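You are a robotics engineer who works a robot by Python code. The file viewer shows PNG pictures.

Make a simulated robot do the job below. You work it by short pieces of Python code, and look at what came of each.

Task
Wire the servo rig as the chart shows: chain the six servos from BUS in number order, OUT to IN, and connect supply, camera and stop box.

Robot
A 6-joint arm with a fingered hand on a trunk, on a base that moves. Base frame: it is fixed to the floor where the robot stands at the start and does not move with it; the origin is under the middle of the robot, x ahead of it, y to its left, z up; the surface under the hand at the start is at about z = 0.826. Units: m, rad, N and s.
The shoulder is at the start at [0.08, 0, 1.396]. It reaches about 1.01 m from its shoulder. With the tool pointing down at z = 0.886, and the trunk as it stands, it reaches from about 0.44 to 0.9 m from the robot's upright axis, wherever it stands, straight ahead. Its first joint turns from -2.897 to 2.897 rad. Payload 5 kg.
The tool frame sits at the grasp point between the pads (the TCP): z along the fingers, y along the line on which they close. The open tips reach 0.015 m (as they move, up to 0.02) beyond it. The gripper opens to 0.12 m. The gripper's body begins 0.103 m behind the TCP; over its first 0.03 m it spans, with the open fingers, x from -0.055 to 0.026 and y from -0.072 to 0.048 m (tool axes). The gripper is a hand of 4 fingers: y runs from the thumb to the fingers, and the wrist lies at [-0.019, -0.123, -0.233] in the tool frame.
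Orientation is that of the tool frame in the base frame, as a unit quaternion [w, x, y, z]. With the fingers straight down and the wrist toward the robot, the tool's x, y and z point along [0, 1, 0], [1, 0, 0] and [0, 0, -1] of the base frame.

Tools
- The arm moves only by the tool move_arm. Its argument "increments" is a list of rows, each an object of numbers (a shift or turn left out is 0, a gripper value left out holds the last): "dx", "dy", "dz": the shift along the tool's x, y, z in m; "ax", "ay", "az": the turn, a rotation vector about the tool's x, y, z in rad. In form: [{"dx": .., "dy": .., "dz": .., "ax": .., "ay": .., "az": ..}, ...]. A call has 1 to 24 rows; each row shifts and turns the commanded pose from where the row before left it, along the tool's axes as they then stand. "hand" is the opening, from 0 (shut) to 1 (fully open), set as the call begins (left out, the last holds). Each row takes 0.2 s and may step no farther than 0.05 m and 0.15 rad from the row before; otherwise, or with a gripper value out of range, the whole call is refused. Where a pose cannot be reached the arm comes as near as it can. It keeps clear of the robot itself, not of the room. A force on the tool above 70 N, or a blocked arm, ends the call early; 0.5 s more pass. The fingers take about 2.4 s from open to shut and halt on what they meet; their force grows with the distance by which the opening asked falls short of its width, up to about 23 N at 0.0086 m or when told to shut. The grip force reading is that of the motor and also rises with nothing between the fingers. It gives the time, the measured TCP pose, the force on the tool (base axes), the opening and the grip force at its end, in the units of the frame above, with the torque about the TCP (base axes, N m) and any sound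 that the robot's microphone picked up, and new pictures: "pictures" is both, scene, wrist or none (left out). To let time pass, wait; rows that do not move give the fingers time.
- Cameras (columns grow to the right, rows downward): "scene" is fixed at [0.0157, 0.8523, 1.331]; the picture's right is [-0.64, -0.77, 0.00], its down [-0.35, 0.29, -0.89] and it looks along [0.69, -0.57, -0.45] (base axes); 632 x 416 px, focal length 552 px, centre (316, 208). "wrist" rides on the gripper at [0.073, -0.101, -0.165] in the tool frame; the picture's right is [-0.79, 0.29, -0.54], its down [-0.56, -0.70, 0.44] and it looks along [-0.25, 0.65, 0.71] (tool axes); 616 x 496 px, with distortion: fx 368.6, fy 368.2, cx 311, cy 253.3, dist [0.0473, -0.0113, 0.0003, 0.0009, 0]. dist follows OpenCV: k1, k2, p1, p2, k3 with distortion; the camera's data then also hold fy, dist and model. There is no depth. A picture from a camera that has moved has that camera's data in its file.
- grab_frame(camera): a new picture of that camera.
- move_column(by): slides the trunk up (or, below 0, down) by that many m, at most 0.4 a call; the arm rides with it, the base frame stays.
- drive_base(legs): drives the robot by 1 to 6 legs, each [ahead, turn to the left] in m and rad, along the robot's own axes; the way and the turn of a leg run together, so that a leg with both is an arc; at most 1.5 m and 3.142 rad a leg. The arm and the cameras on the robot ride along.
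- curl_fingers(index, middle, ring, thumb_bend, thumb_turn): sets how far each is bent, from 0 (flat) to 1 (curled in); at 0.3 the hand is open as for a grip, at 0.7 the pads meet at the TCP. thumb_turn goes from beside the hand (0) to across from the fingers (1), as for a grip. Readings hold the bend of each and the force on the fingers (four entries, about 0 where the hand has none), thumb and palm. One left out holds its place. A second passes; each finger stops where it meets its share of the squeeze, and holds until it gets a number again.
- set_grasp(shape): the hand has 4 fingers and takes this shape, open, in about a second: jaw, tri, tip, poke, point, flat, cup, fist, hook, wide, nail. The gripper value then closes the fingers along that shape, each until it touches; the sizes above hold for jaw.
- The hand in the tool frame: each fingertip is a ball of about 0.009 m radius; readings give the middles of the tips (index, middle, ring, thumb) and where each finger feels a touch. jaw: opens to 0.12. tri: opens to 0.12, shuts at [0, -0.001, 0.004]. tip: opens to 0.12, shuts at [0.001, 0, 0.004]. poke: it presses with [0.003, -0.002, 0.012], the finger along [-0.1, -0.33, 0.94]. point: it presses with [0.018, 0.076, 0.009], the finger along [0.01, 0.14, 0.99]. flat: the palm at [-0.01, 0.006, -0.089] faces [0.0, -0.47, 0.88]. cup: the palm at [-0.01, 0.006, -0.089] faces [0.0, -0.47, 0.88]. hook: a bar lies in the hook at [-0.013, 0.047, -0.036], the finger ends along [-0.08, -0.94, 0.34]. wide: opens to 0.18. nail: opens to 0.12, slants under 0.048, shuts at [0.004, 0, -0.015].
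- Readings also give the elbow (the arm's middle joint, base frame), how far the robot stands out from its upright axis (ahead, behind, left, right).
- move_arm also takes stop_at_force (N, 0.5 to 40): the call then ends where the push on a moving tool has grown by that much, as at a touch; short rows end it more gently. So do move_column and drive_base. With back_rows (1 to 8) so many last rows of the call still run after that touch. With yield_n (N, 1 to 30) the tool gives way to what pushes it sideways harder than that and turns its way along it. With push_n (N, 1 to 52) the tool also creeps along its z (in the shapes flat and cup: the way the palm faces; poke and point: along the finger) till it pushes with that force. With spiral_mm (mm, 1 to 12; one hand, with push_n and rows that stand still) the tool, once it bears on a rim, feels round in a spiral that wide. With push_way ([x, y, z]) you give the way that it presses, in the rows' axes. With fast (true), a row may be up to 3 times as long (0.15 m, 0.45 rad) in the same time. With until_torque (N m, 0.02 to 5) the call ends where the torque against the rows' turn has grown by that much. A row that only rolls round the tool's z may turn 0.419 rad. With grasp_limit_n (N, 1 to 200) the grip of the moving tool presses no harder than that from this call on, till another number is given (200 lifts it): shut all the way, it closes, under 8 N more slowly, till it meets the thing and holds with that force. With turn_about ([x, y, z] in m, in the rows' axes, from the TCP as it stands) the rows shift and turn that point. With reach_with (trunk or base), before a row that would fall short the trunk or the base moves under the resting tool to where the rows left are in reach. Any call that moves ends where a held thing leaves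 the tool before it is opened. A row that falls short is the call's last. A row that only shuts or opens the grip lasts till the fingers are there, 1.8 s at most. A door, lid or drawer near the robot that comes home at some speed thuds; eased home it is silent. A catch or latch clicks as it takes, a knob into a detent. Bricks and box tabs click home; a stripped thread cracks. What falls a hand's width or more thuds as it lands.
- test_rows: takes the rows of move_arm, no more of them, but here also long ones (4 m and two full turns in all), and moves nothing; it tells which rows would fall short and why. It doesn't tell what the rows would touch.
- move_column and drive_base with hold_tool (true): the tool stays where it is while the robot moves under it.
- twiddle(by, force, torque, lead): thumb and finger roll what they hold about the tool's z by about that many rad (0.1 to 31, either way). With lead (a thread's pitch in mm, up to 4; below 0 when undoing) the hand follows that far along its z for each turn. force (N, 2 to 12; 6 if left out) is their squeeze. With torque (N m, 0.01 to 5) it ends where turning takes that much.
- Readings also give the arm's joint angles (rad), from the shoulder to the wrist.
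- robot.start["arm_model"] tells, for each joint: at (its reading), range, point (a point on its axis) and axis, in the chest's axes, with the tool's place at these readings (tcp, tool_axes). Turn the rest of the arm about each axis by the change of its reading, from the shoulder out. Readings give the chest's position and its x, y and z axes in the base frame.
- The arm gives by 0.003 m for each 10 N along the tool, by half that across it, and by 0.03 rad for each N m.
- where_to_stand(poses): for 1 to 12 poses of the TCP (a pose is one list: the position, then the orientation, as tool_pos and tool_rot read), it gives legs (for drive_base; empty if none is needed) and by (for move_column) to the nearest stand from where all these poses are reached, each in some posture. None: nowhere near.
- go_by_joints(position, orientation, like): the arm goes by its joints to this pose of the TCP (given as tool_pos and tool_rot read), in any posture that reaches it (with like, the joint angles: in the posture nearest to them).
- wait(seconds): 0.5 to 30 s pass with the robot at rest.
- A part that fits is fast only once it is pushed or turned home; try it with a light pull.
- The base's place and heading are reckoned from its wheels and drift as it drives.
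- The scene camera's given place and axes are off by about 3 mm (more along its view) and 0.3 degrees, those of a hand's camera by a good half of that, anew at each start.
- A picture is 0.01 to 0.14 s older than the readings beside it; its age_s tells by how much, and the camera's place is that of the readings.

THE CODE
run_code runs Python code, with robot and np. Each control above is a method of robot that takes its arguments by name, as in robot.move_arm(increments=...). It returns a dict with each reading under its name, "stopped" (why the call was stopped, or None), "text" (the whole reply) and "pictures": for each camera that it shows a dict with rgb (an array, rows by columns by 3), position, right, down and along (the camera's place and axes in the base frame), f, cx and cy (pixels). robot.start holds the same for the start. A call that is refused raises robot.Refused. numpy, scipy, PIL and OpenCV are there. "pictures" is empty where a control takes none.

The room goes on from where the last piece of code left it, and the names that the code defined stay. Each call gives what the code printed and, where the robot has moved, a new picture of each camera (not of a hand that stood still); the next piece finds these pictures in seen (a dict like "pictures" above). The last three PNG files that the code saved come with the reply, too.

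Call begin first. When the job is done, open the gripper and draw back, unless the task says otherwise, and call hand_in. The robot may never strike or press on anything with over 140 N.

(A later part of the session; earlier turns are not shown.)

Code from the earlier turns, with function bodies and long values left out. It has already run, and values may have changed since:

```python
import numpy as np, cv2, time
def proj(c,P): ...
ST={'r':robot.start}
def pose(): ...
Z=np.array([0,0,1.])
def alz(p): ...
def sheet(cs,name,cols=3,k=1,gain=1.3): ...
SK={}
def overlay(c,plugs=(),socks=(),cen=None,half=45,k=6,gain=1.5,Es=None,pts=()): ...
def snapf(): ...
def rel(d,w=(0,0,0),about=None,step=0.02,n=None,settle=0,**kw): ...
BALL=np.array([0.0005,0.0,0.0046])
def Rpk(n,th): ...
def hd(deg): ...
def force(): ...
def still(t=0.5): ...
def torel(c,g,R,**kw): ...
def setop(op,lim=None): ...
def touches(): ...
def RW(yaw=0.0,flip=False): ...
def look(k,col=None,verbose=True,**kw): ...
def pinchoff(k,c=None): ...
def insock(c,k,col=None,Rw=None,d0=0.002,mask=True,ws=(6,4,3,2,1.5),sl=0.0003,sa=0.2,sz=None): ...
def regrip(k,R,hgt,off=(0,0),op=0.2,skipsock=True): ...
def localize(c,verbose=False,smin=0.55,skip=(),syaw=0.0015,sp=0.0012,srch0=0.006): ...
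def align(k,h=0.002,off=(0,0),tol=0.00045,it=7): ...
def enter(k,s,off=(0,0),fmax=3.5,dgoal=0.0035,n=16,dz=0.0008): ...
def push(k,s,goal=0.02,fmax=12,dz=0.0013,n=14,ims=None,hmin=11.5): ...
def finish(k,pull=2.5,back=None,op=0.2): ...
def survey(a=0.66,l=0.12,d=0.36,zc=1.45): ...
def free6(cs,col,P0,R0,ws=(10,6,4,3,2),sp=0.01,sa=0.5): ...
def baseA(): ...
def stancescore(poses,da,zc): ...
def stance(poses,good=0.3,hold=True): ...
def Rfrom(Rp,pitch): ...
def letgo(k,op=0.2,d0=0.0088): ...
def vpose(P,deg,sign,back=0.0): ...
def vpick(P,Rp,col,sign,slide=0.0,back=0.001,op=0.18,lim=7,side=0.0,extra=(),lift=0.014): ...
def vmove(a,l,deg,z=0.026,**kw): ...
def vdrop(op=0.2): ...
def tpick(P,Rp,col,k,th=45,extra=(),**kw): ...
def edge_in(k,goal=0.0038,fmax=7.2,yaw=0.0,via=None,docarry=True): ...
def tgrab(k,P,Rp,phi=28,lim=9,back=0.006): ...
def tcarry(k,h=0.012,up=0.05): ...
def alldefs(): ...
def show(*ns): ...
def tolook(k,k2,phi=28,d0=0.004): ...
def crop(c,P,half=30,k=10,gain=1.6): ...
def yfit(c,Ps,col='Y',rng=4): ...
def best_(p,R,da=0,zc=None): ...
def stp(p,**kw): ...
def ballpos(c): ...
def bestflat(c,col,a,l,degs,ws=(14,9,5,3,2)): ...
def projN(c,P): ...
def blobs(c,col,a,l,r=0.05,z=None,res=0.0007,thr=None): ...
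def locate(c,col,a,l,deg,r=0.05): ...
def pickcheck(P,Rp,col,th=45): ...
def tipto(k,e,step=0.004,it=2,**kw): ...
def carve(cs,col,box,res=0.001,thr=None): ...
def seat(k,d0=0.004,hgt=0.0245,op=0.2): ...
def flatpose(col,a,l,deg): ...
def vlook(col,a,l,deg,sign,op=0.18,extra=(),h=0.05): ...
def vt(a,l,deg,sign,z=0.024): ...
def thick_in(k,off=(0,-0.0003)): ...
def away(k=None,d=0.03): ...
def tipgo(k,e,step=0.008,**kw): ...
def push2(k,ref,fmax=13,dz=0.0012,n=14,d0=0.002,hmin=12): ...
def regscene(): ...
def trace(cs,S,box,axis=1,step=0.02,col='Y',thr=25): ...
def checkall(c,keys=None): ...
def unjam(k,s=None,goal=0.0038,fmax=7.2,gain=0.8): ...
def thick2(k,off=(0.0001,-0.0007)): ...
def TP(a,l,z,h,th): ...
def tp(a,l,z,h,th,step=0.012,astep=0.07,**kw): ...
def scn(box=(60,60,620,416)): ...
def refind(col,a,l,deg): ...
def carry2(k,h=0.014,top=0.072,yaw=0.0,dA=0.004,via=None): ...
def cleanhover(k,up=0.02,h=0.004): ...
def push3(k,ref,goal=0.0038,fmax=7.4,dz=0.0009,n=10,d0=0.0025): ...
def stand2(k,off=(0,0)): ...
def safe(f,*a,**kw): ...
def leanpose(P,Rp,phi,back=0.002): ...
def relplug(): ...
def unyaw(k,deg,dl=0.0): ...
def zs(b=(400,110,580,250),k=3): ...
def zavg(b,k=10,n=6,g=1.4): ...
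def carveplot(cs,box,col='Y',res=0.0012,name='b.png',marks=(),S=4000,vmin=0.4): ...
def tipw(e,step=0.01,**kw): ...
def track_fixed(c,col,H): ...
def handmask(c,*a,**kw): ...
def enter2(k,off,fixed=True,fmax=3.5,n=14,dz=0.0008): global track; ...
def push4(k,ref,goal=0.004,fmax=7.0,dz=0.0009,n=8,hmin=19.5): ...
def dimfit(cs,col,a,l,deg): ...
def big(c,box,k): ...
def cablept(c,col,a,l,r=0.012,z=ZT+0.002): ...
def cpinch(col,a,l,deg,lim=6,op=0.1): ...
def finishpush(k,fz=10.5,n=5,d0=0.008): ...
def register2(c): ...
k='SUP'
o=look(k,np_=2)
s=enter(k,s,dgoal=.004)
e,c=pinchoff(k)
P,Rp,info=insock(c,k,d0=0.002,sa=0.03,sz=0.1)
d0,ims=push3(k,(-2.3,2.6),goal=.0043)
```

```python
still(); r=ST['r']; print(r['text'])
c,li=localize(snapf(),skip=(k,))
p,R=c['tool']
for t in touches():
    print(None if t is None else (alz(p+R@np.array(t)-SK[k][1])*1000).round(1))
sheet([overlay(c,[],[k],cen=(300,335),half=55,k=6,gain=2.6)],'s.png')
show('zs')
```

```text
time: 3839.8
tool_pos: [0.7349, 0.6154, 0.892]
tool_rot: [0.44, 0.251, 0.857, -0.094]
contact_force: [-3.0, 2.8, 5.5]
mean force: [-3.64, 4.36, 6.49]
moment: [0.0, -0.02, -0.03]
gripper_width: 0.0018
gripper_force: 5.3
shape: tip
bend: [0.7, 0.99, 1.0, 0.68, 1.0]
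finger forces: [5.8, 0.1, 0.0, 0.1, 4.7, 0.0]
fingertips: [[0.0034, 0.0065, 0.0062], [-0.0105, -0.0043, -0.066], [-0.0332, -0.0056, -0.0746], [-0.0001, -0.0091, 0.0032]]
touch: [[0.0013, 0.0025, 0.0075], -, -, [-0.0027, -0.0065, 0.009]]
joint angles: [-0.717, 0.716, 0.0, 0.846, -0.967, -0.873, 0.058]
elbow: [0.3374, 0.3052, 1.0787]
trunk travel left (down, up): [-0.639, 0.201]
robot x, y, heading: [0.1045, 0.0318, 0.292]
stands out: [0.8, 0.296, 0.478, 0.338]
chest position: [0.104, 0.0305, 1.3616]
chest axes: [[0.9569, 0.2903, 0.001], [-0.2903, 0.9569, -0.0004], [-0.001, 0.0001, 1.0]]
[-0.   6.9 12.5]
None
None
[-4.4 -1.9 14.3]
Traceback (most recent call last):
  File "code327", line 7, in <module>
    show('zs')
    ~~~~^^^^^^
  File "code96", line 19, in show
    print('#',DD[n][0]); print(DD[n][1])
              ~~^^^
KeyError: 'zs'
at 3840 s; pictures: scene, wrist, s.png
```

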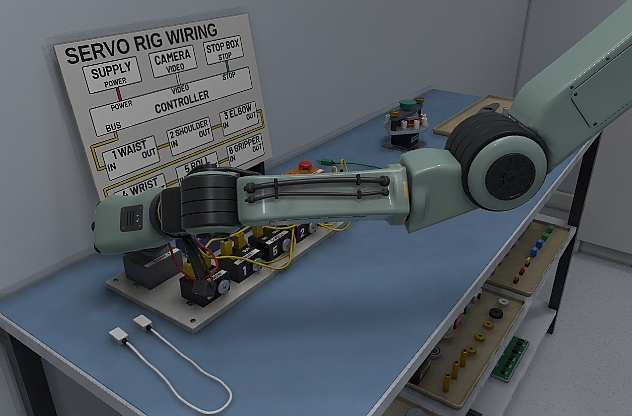

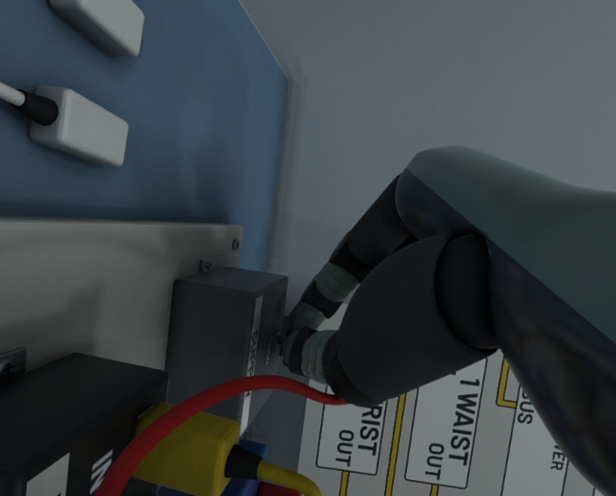

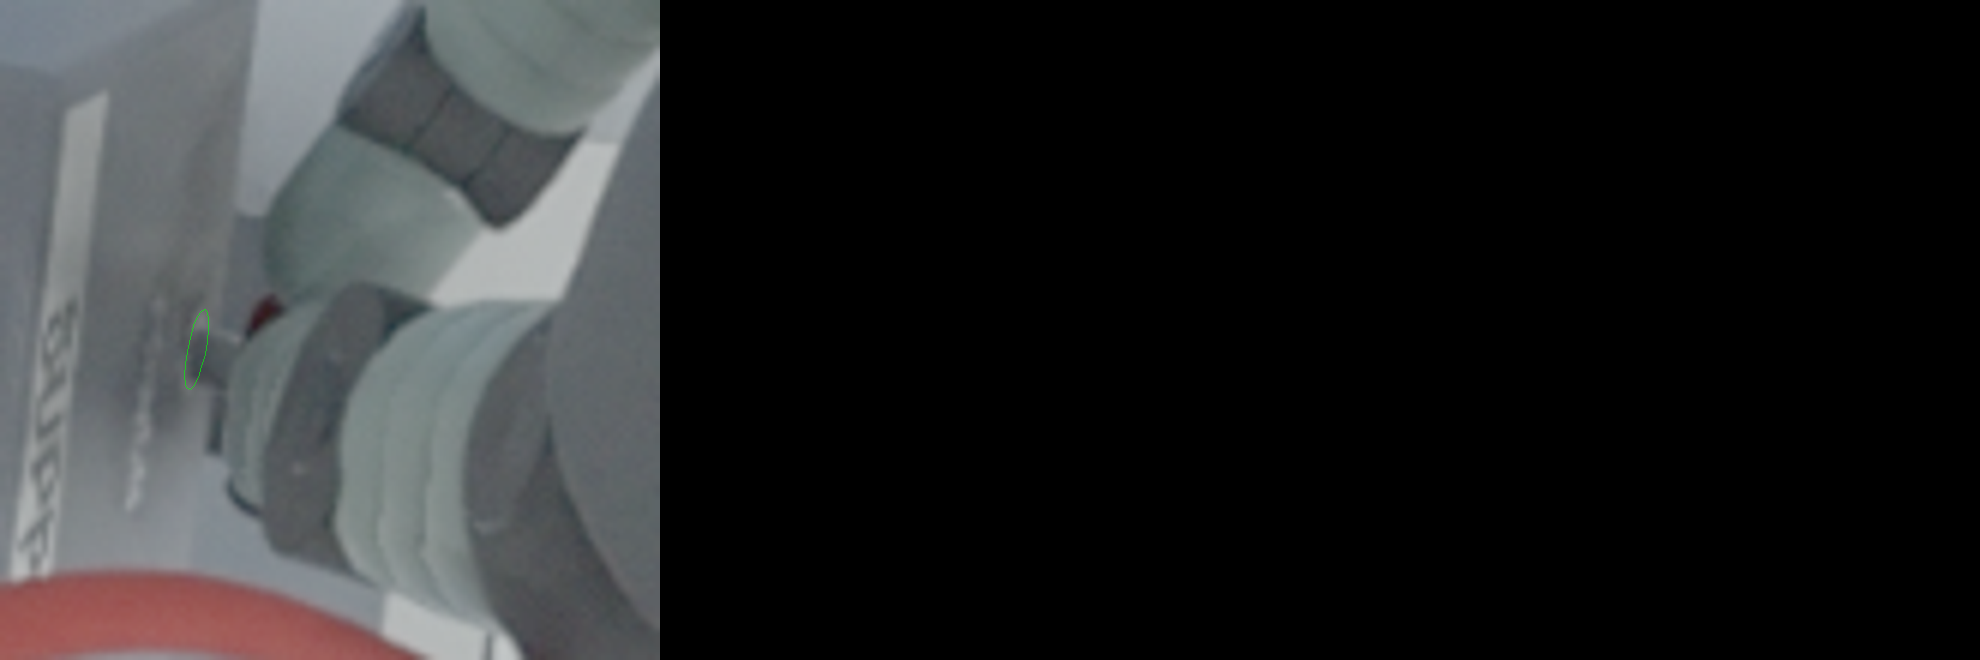

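```python
ims=[]
for i in range(8):
    F=still(); print(alz(F).round(1), ST['r']['finger forces'])
    if np.linalg.norm(F)<0.9: break
    rel(hd(140)*0.001+Z*(0.0006 if F[2]>3 else 0),n=2,settle=1)
    c,li=localize(snapf(),skip=(k,)); ims.append(overlay(c,[],[k],cen=(295,335),half=40,k=6,gain=2.6))
sheet(ims[-8:],'s.png',4)
```

```text
[-2.8  4.7  6.3] [5.8, 0.0, 0.1, 0.0, 4.7, 0.1]
[-1.6  3.6  4.9] [4.9, 0.0, 0.1, 0.0, 4.0, 0.0]
[-0.6  3.3  4. ] [5.2, 0.0, 0.0, 0.0, 3.4, 0.2]
[0.  1.9 3. ] [4.2, 0.1, 0.0, 0.0, 3.2, 0.1]
[0.2 1.8 2.9] [4.2, 0.0, 0.0, 0.0, 3.2, 0.0]
[-0.1  2.5  1.5] [3.3, 0.0, 0.1, 0.1, 1.9, 0.0]
[0.  1.7 0.6] [2.4, 0.0, 0.0, 0.1, 1.5, 0.0]
[0.4 1.9 0.2] [2.3, 0.0, 0.0, 0.0, 0.9, 0.0]
at 3850 s; pictures: scene, wrist, s.png
```

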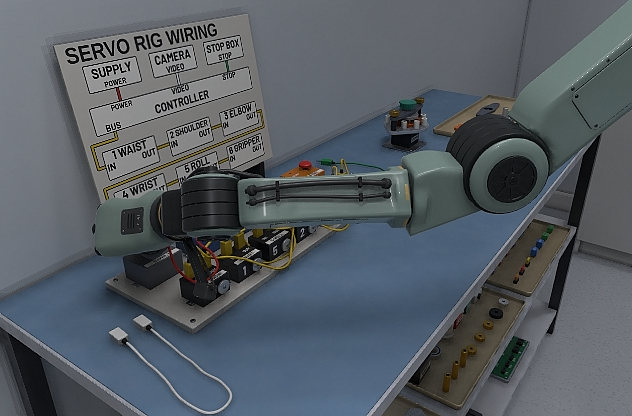

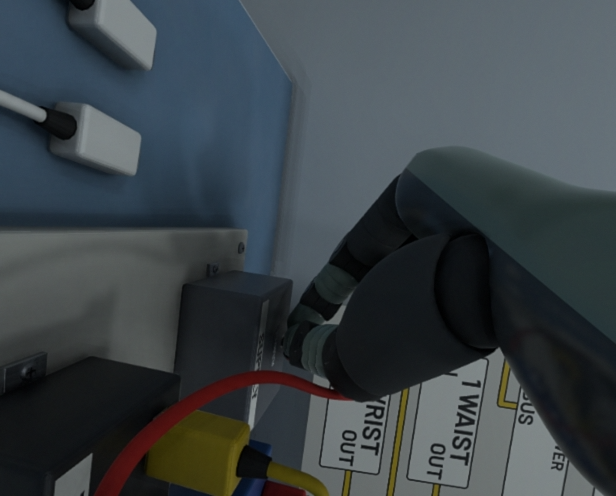

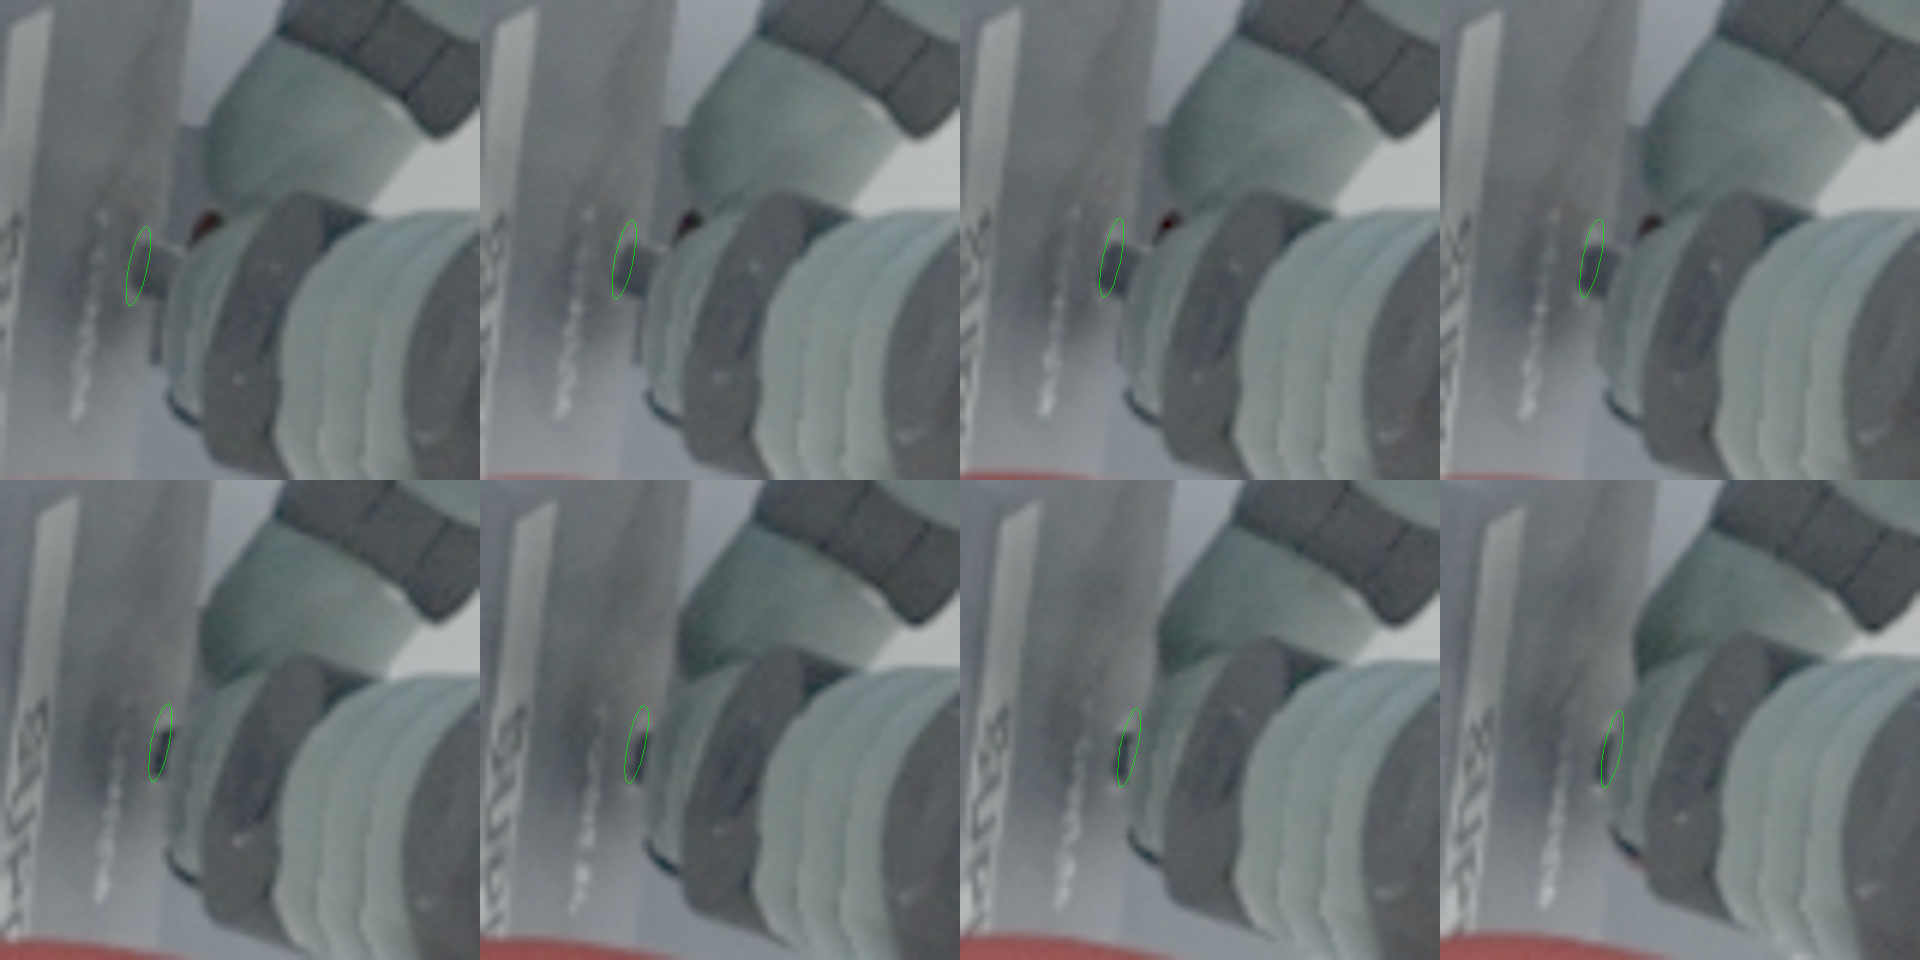

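```python
p,R=pose()
print([None if t is None else (alz(p+R@np.array(t)-SK[k][1])*1000).round(1) for t in touches()])
print([(alz(p+R@np.array(t)-SK[k][1])*1000).round(1) for t in ST['r']['fingertips']])
setop(0.2); F=still(); print(alz(F).round(1), ST['r']['finger forces'])
c,li=localize(snapf(),skip=(k,))
P,Rp,info=insock(c,k,d0=0.004,sa=0.2,sz=0.5); print(info['txt'])
sheet([overlay(c,[],[k],cen=(300,335),half=55,k=6,gain=2.6),overlay(c,[(P,Rp,'R')],[k],cen=(300,335),half=55,k=6,gain=2.6)],'s.png',2)
```

```text
[array([-8.2,  7.8, 11.6]), None, None, array([-8.3,  5.9, 14.3])]
[array([-8.8, 13.7, 12.5]), array([-48.4,  41.6,  64.5]), array([-48.1,  35.1,  86.9]), array([-17.9,   6.7,  14.6])]
[ 0.1 -0.  -0.1] [0.0, 0.0, 0.0, 0.1, 0.1, 0.1]
depth 4.8 off [0.  0.1] top leans (A,L) 13.7 -12.3 yaw 8.1 sd [1.8 3.7 6.9] n=26 med 0.19
at 3851 s; pictures: scene, wrist, s.png
```

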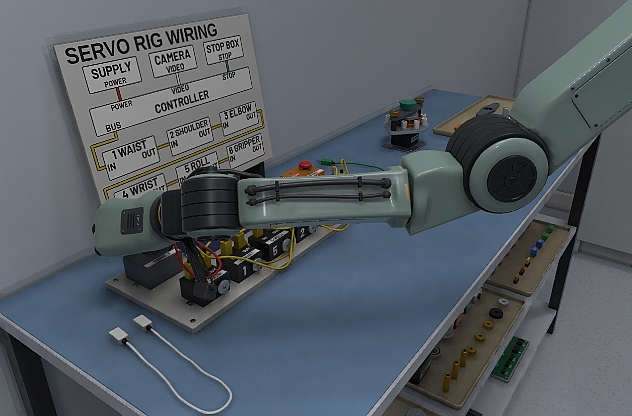

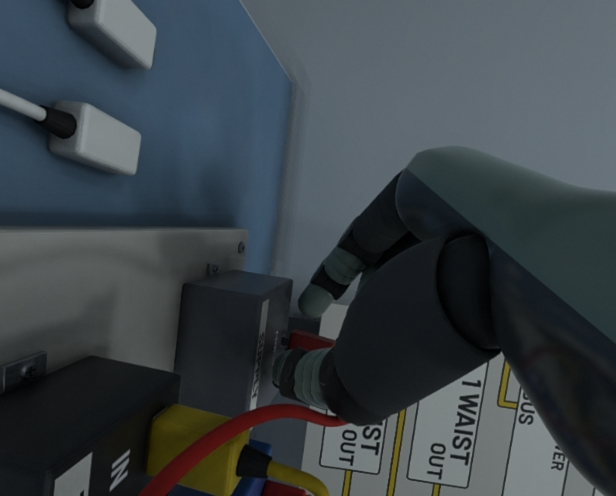

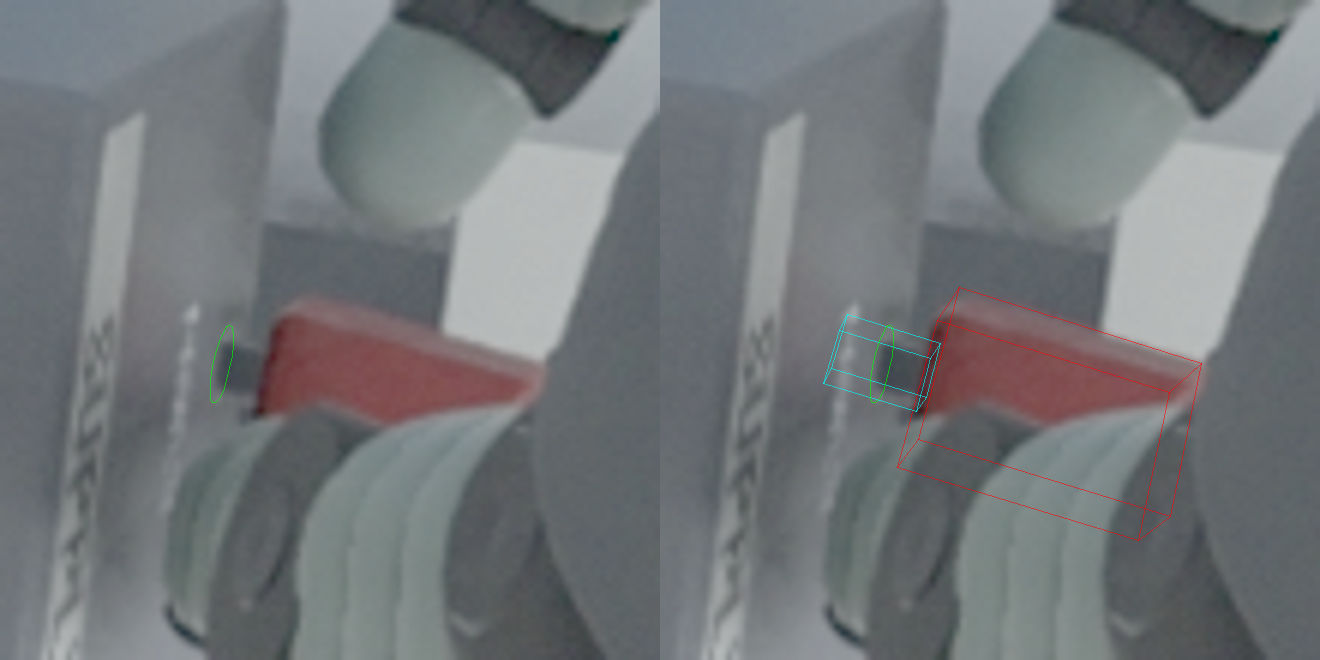

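```python
for n in ['leanpose','free6','Rpk','seat','unjam']:
    try: show(n)
    except Exception as e: print(n,'?',e)
print(BALL)
import inspect
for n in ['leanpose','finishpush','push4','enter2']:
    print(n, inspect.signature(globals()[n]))
```

```text
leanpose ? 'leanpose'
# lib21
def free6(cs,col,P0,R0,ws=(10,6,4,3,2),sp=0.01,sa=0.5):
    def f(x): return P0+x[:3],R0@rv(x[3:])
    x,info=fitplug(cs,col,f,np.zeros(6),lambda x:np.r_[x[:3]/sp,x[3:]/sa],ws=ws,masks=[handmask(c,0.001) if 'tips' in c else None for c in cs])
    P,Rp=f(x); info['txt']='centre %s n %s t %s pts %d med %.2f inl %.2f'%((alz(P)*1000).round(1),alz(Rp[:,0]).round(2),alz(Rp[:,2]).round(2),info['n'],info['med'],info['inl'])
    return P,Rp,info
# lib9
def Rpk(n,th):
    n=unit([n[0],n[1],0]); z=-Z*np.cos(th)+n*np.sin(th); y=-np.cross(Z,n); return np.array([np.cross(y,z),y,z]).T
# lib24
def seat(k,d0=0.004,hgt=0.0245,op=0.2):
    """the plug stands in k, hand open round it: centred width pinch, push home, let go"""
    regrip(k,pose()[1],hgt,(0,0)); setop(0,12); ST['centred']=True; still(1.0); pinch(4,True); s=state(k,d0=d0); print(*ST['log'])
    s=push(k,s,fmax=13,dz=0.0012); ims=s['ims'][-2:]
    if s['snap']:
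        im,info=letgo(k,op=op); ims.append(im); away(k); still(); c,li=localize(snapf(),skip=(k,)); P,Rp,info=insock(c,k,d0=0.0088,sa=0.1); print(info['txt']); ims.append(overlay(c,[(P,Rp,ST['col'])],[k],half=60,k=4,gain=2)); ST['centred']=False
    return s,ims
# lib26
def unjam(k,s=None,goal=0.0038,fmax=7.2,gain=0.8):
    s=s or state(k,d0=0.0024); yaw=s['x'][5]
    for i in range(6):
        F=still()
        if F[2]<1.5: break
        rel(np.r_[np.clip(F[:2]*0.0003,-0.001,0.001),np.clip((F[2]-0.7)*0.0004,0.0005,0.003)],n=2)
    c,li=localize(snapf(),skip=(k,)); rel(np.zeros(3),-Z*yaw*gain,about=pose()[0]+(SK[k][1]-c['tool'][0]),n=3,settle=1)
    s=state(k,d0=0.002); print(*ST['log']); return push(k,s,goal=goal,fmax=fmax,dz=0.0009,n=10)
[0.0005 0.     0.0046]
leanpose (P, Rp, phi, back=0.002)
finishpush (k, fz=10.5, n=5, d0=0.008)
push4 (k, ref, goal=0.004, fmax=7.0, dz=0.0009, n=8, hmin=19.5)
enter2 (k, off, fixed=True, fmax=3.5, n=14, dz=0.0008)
at 3851 s; pictures: none, as the robot has not moved
```

```python
cs=[c]
p,R=pose()
r=rel(hd(140)*0.008+Z*0.012,step=0.005,stop_at_force=3,settle=2); print(r['stopped'],alz(force()).round(1))
c,li=localize(snapf(),skip=(k,)); cs.append(c); print(li['n'],li['sd'][:3])
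Rn=Rpk(hd(140),np.radians(-45))
B=SK[k][1]+hd(140)*0.022+Z*0.042
r=torel(c,B-Rn@BALL,Rn,settle=2,step=0.006,stop_at_force=3); print(r['stopped'],alz(force()).round(1))
setop(0.35); still()
c,li=localize(snapf(),skip=(k,)); cs.append(c); print(li['n'],li['sd'][:3])
ims=[]
for cc in cs:
    P,Rp,info=insock(cc,k,d0=0.0048,sa=0.3,sz=0.5,ws=(10,6,4,3,2,1.5)); print(info['txt'])
    ims.append(overlay(cc,[(P,Rp,'R')],[k],cen=proj(cc,SK[k][1]+0.015*Z),half=55,k=6,gain=2.4))
sheet(ims,'s.png',3)
```

```text
None [0.6 0.  0.1]
2 [0.0004 0.0002 0.0003]
None [-0.3  0.1 -0.1]
3 [0.0002 0.0001 0.0002]
depth 4.5 off [0.  0.1] top leans (A,L) 16.4 -13.5 yaw 9.3 sd [1.7 3.5 5.5] n=26 med 0.20
depth 4.8 off [-0.1 -0.1] top leans (A,L) 22.4 -9.9 yaw -17.2 sd [2.4 5.  7.6] n=31 med 0.10
depth 5.1 off [-0.3 -0.8] top leans (A,L) 3.7 -6.3 yaw 19.7 sd [1.3 2.9 1. ] n=64 med 0.10
at 3855 s; pictures: scene, wrist, s.png
```

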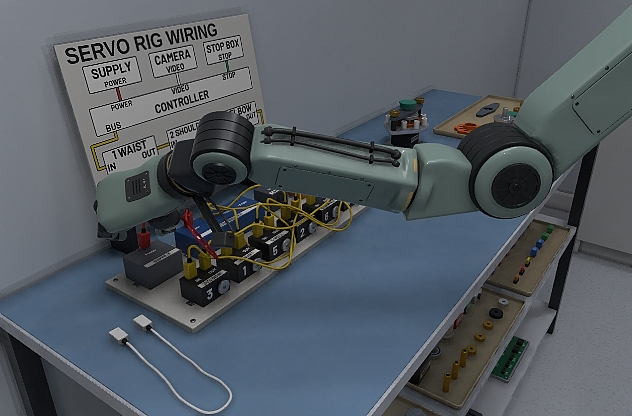

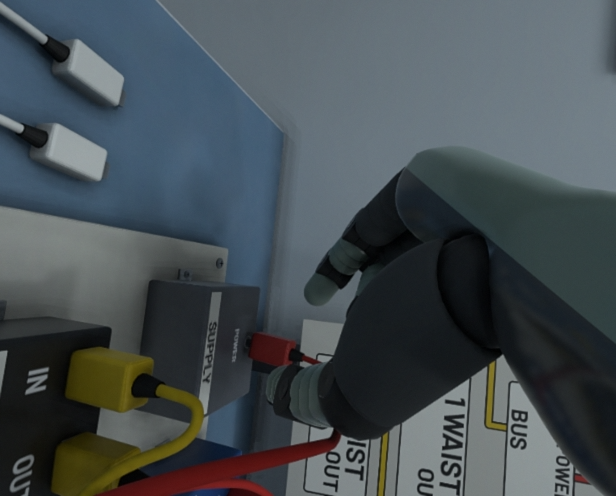

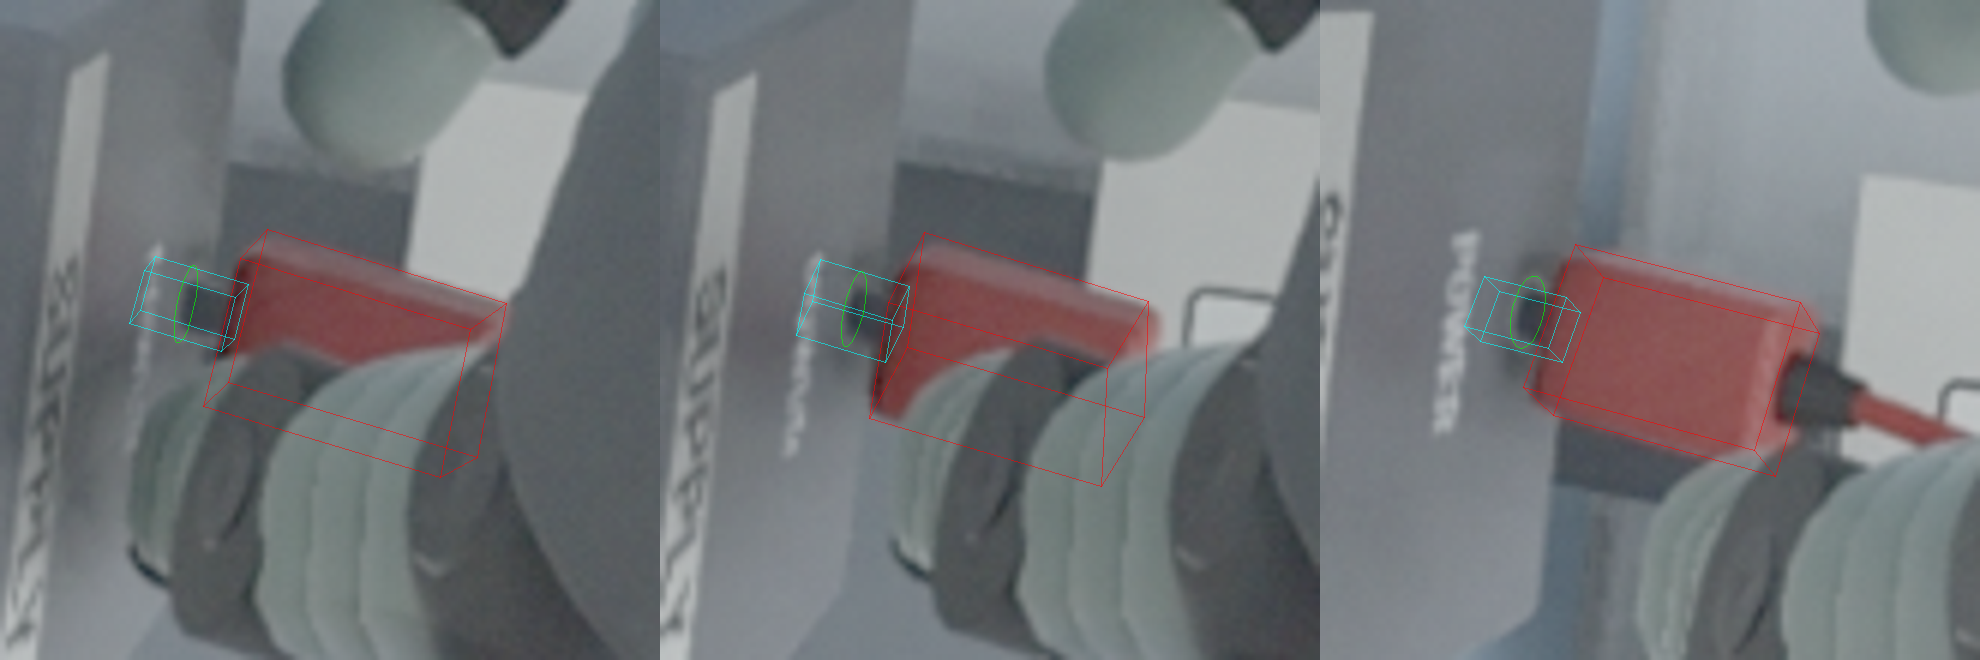

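```python
show('regscene')
import inspect
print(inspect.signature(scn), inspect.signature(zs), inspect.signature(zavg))
```

```text
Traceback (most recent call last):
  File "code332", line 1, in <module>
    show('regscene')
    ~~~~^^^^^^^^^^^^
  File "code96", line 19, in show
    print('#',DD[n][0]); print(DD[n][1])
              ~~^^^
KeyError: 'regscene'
at 3855 s; pictures: none, as the robot has not moved
```

```python
import inspect
sc=regscene(); print(type(sc), sc.keys() if isinstance(sc,dict) else sc)
```

```text
<class 'tuple'> ({'position': array([0.0157, 0.8523, 1.331 ]), 'right': array([-0.6411, -0.7675,  0.    ]), 'down': array([-0.346 ,  0.2891, -0.8926]), 'along': array([ 0.685 , -0.5722, -0.4509]), 'f': 551.5, 'cx': np.float64(309.0), 'cy': np.float64(204.75), 'age_s': 0.074, 'rgb': array([[[125, 130, 139],
        [126, 131, 140],
        [126, 131, 139],
        ...,
        [101, 106, 112],
        [101, 106, 113],
        [102, 106, 113]],

       [[125, 131, 139],
        [125, 130, 139],
        [127, 131, 140],
        ...,
        [101, 105, 111],
        [101, 105, 112],
        [101, 104, 112]],

       [[126, 132, 141],
        [126, 132, 141],
        [124, 129, 138],
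        ...,
        [100, 105, 111],
        [101, 105, 112],
        [100, 104, 112]],

       ...,

       [[ 96, 101, 107],
        [ 96, 101, 107],
        [ 95, 100, 106],
        ...,
        [110, 114, 121],
        [119, 123, 130],
        [118, 121, 128]],

       [[ 95, 100, 107],
        [ 95,  99, 106],
        [ 95, 100, 107],
        ...,
        [105, 109, 116],
        [110, 113, 120],
        [118, 122, 129]],

       [[ 95, 100, 107],
        [ 96, 101, 108],
        [ 95,  99, 106],
        ...,
        [118, 121, 128],
        [110, 114, 121],
        [111, 116, 124]]], shape=(416, 632, 3), dtype=uint8)}, (np.float32(20.912315), np.float64(-7.0), np.float64(-3.25)))
at 3855 s; pictures: none, as the robot has not moved
```

```python
sc=sc[0]
ST['Rw']=RW(np.radians(155-180))
c,li=localize(snapf(),skip=(k,))
P,Rp,info=insock(c,k,d0=0.0048,sa=0.3,sz=0.5,ws=(10,6,4,3,2,1.5),sl=0.0006); print(info['txt'])
P2,Rp2,i2=free6([c],'R',P,Rp,ws=(4,3,2),sp=0.002); print(i2['txt'])
ims=[overlay(c,[(P,Rp,'R')],[k],cen=proj(c,SK[k][1]+0.015*Z),half=55,k=6,gain=2.4),overlay(sc,[(P,Rp,'R')],[k],cen=proj(sc,SK[k][1]+0.015*Z),half=22,k=15,gain=2.0),overlay(sc,[],[],cen=proj(sc,SK[k][1]+0.015*Z),half=22,k=15,gain=2.0)]
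sheet(ims,'s.png',3)
```

```text
depth 4.7 off [-0.6 -1.1] top leans (A,L) 3.8 -4.4 yaw 0.7 sd [0.9 3.2 1. ] n=63 med 0.16
centre [886.7 366.3 890.4] n [-0.16  0.09 -0.98] t [-0.91  0.37  0.19] pts 67 med 0.20 inl 0.91
at 3855 s; pictures: s.png
```

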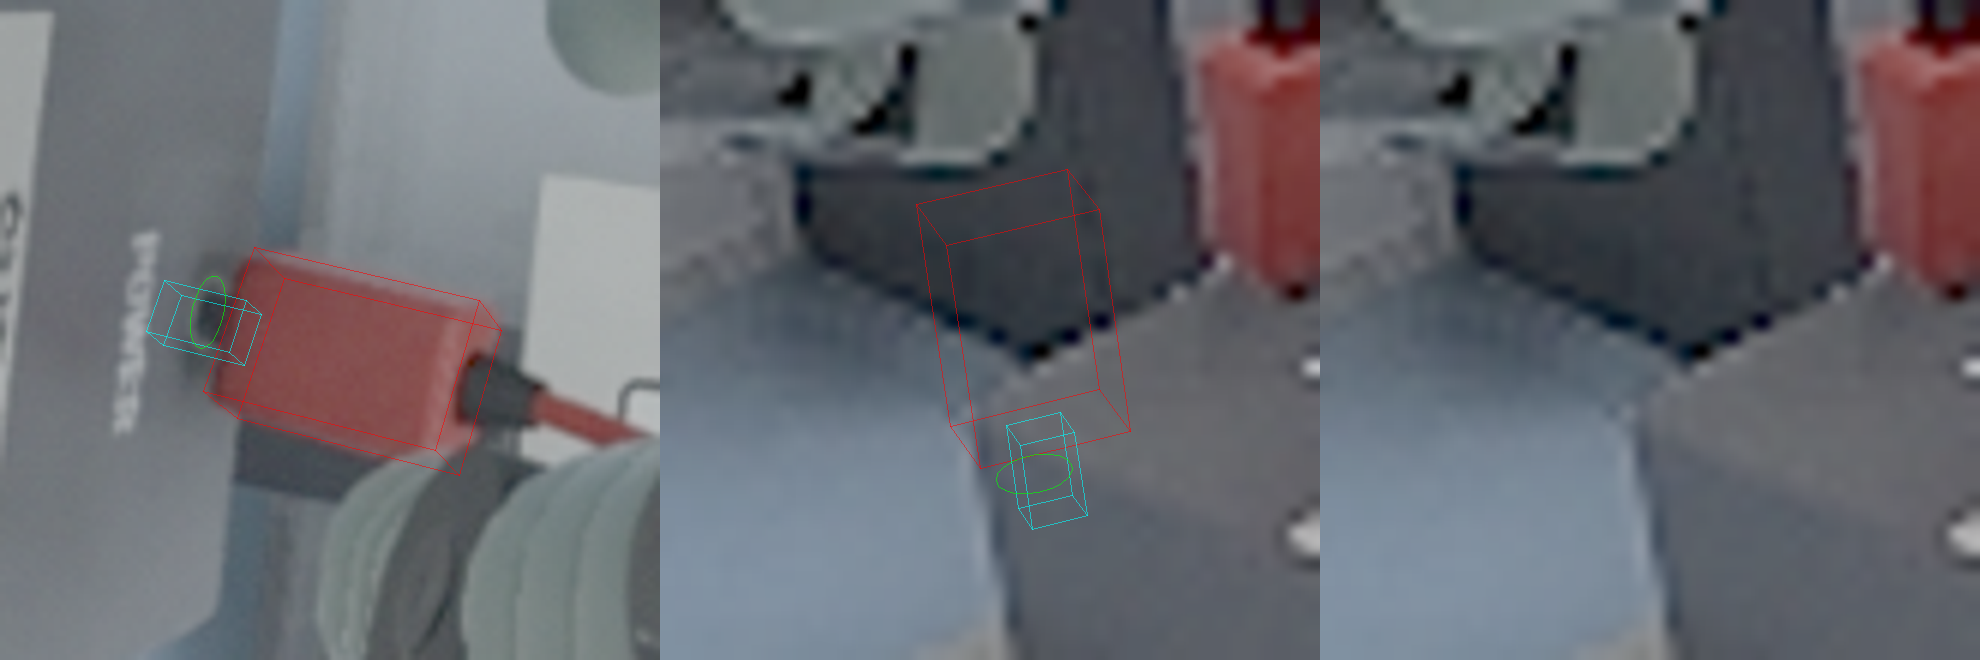

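```python
setop(0.22)
Rn=Rpk(hd(152),np.radians(-45))
c=regrip(k,Rn,0.034,off=(-0.004,0.001))
c=regrip(k,Rn,0.0225,off=(0.001,-0.002))
P,Rp,info=insock(c,k,d0=0.0048,sa=0.2,sz=0.2); print(info['txt'],alz(force()).round(1))
p,R=c['tool']; print([(alz(p+R@np.array(t)-SK[k][1])*1000).round(1) for t in np.array(ST['r']['fingertips'])[[0,3]]])
sheet([overlay(c,[(P,Rp,'R')],[k],cen=(295,335),half=55,k=6,gain=2.4)],'s.png',1)
```

```text
regrip off [-0.1  0.5 -0.2] 2
regrip off [0.6 0.  0.1] 3
depth 4.7 off [-0.  -0.3] top leans (A,L) 0.6 -4.4 yaw 20.2 sd [0.5 2.8 0.7] n=65 med 0.05 [-0.6  0.3 -0.1]
[array([10.5, 18.6, 21.5]), array([-10.3, -22.2,  23.9])]
at 3862 s; pictures: scene, wrist, s.png
```

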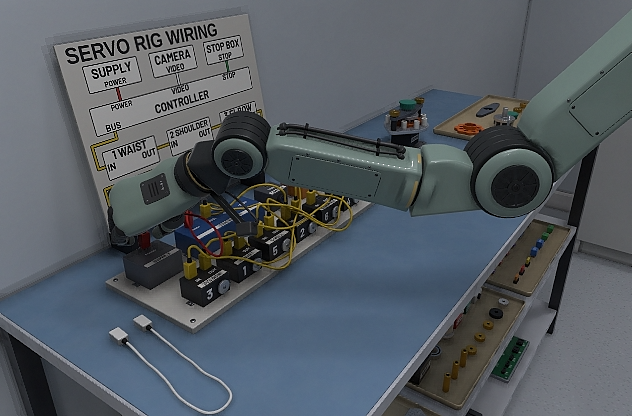

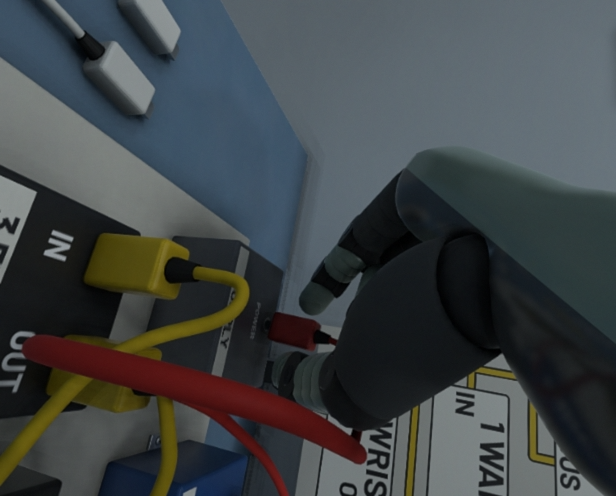

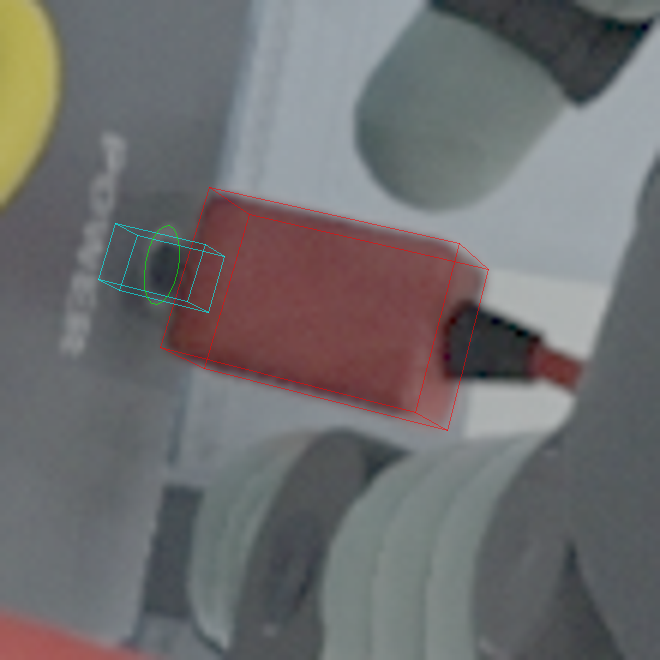

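```python
Rn=Rpk(hd(166),np.radians(-45))
c=regrip(k,Rn,0.0225,off=(0.0003,-0.0015))
ST['Rw']=RW(np.radians(175-180))
P,Rp,info=insock(c,k,d0=0.0048,sa=0.2,sz=0.3); print(info['txt'],alz(force()).round(1))
ims=[overlay(c,[(P,Rp,'R')],[k],cen=(295,335),half=55,k=6,gain=2.4)]
if abs(175+np.degrees(info['x'][5])-166)<20:
    setop(0,12); still(1.0); pinch(4,True); e,c=pinchoff(k); print(e,alz(force()).round(1),ST['r']['finger forces'],ST['r']['gripper_width'])
    P,Rp,info=insock(c,k,d0=0.0048,sa=0.1,sz=0.3); print(info['txt'])
    ims.append(overlay(c,[(P,Rp,'R')],[k],cen=(295,335),half=55,k=6,gain=2.4))
sheet(ims,'s.png',2)
```

```text
regrip off [-0.1 -0.3 -0.6] 4
depth 3.4 off [-0.   0.1] top leans (A,L) -8.1 -5.4 yaw 5.7 sd [1.1 5.5 2.4] n=27 med 0.10 [ 0.2  0.1 -0.2]
[-0.5875 -1.6676 22.6679] [ 0.6  1.7 -0.2] [12.9, 0.0, 0.0, 0.0, 11.5, 0.0] 0.0117
depth 4.5 off [0. 0.] top leans (A,L) 0.2 -3.9 yaw 3.0 sd [1.  3.1 1.7] n=32 med 0.08
at 3872 s; pictures: scene, wrist, s.png
```

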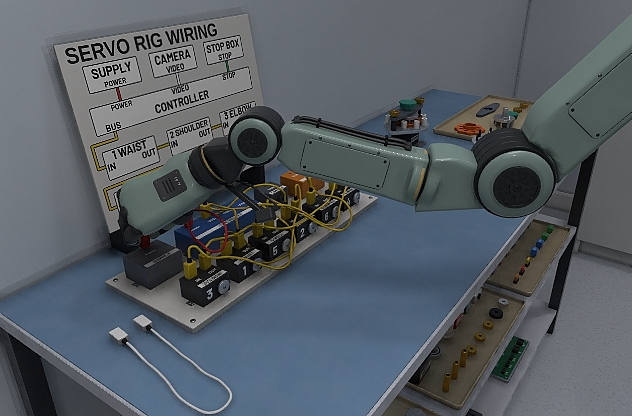

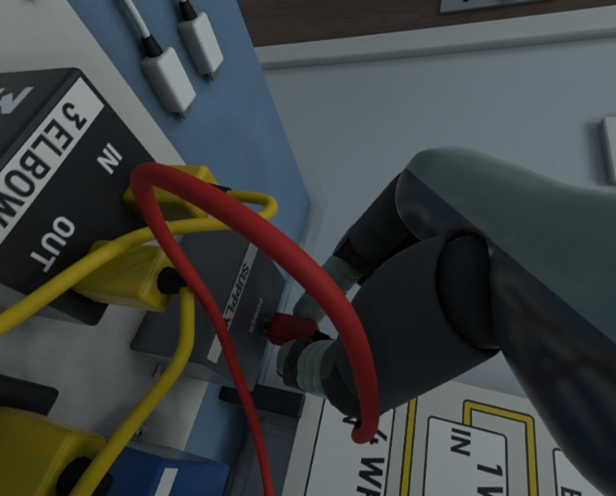

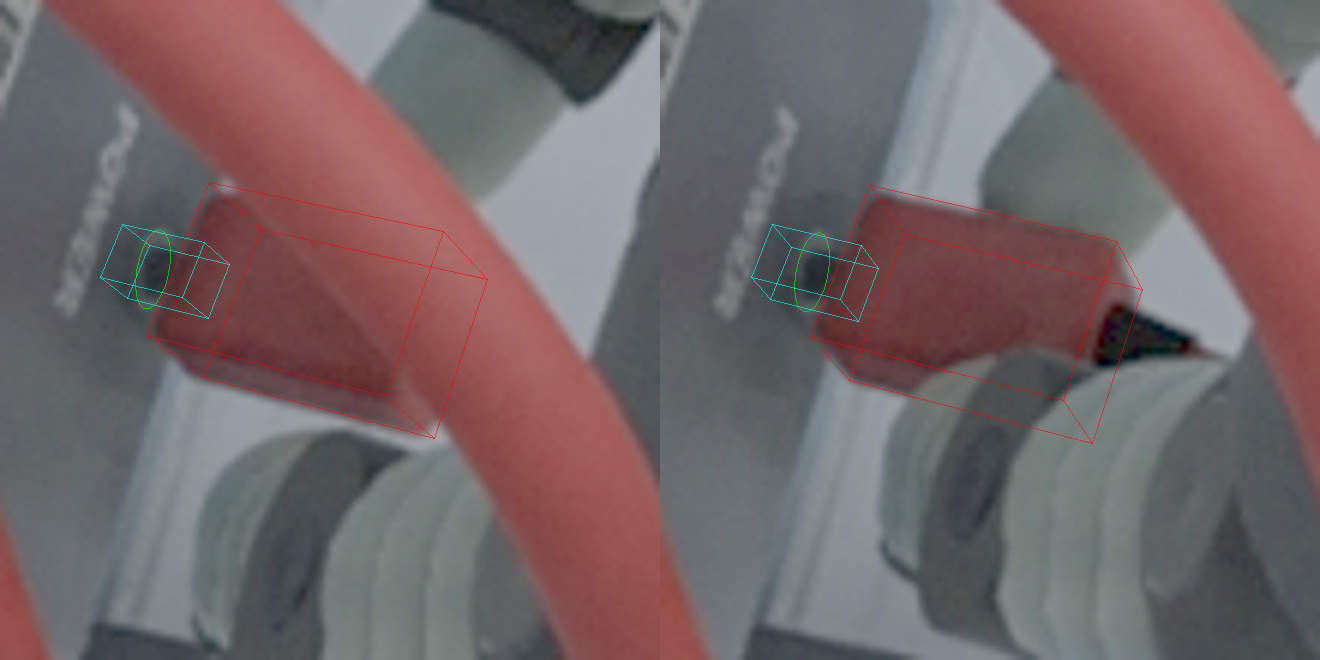

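```python
snap,ims=push2(k,(-0.6,0.0),d0=0.0045,hmin=14)
print(snap,ST['heard'])
sheet(ims[-8:],'s.png',4)
```

```text
pinch [-0.4 -1.2 22.6] F [0.1 0.6 3.4] depth 4.6 n 32
  pinch [-0.  -0.6 22.5] F [-0.   0.4  4.4] depth 4.4 n 29
  pinch [-0.3  0.  22. ] F [0.3 0.6 5.5] depth 4.4 n 32
  pinch [-1.1  0.  21.9] F [0.2 1.3 5.4] depth 4.8 n 33
  pinch [-0.3  0.3 21.7] F [-0.1  0.5  6. ] depth 4.8 n 32
  pinch [-0.7  0.2 21.5] F [-0.1  1.8  6.6] depth 4.9 n 33
  pinch [-0.5  0.2 21.4] F [0.3 1.5 8. ] depth 4.9 n 32
  pinch [-0.   0.3 18.7] F [-0.1  1.5  6.8] depth 7.5 n 28
  >> heard: snap
  pinch [-0.2  0.3 17.4] F [0.6 2.  6.2] depth 8.7 n 16
  pinch [-0.5 -0.1 17.2] F [1.7 2.3 8.4] depth 8.7 n 15
True []
at 3893 s; pictures: scene, wrist, s.png
```

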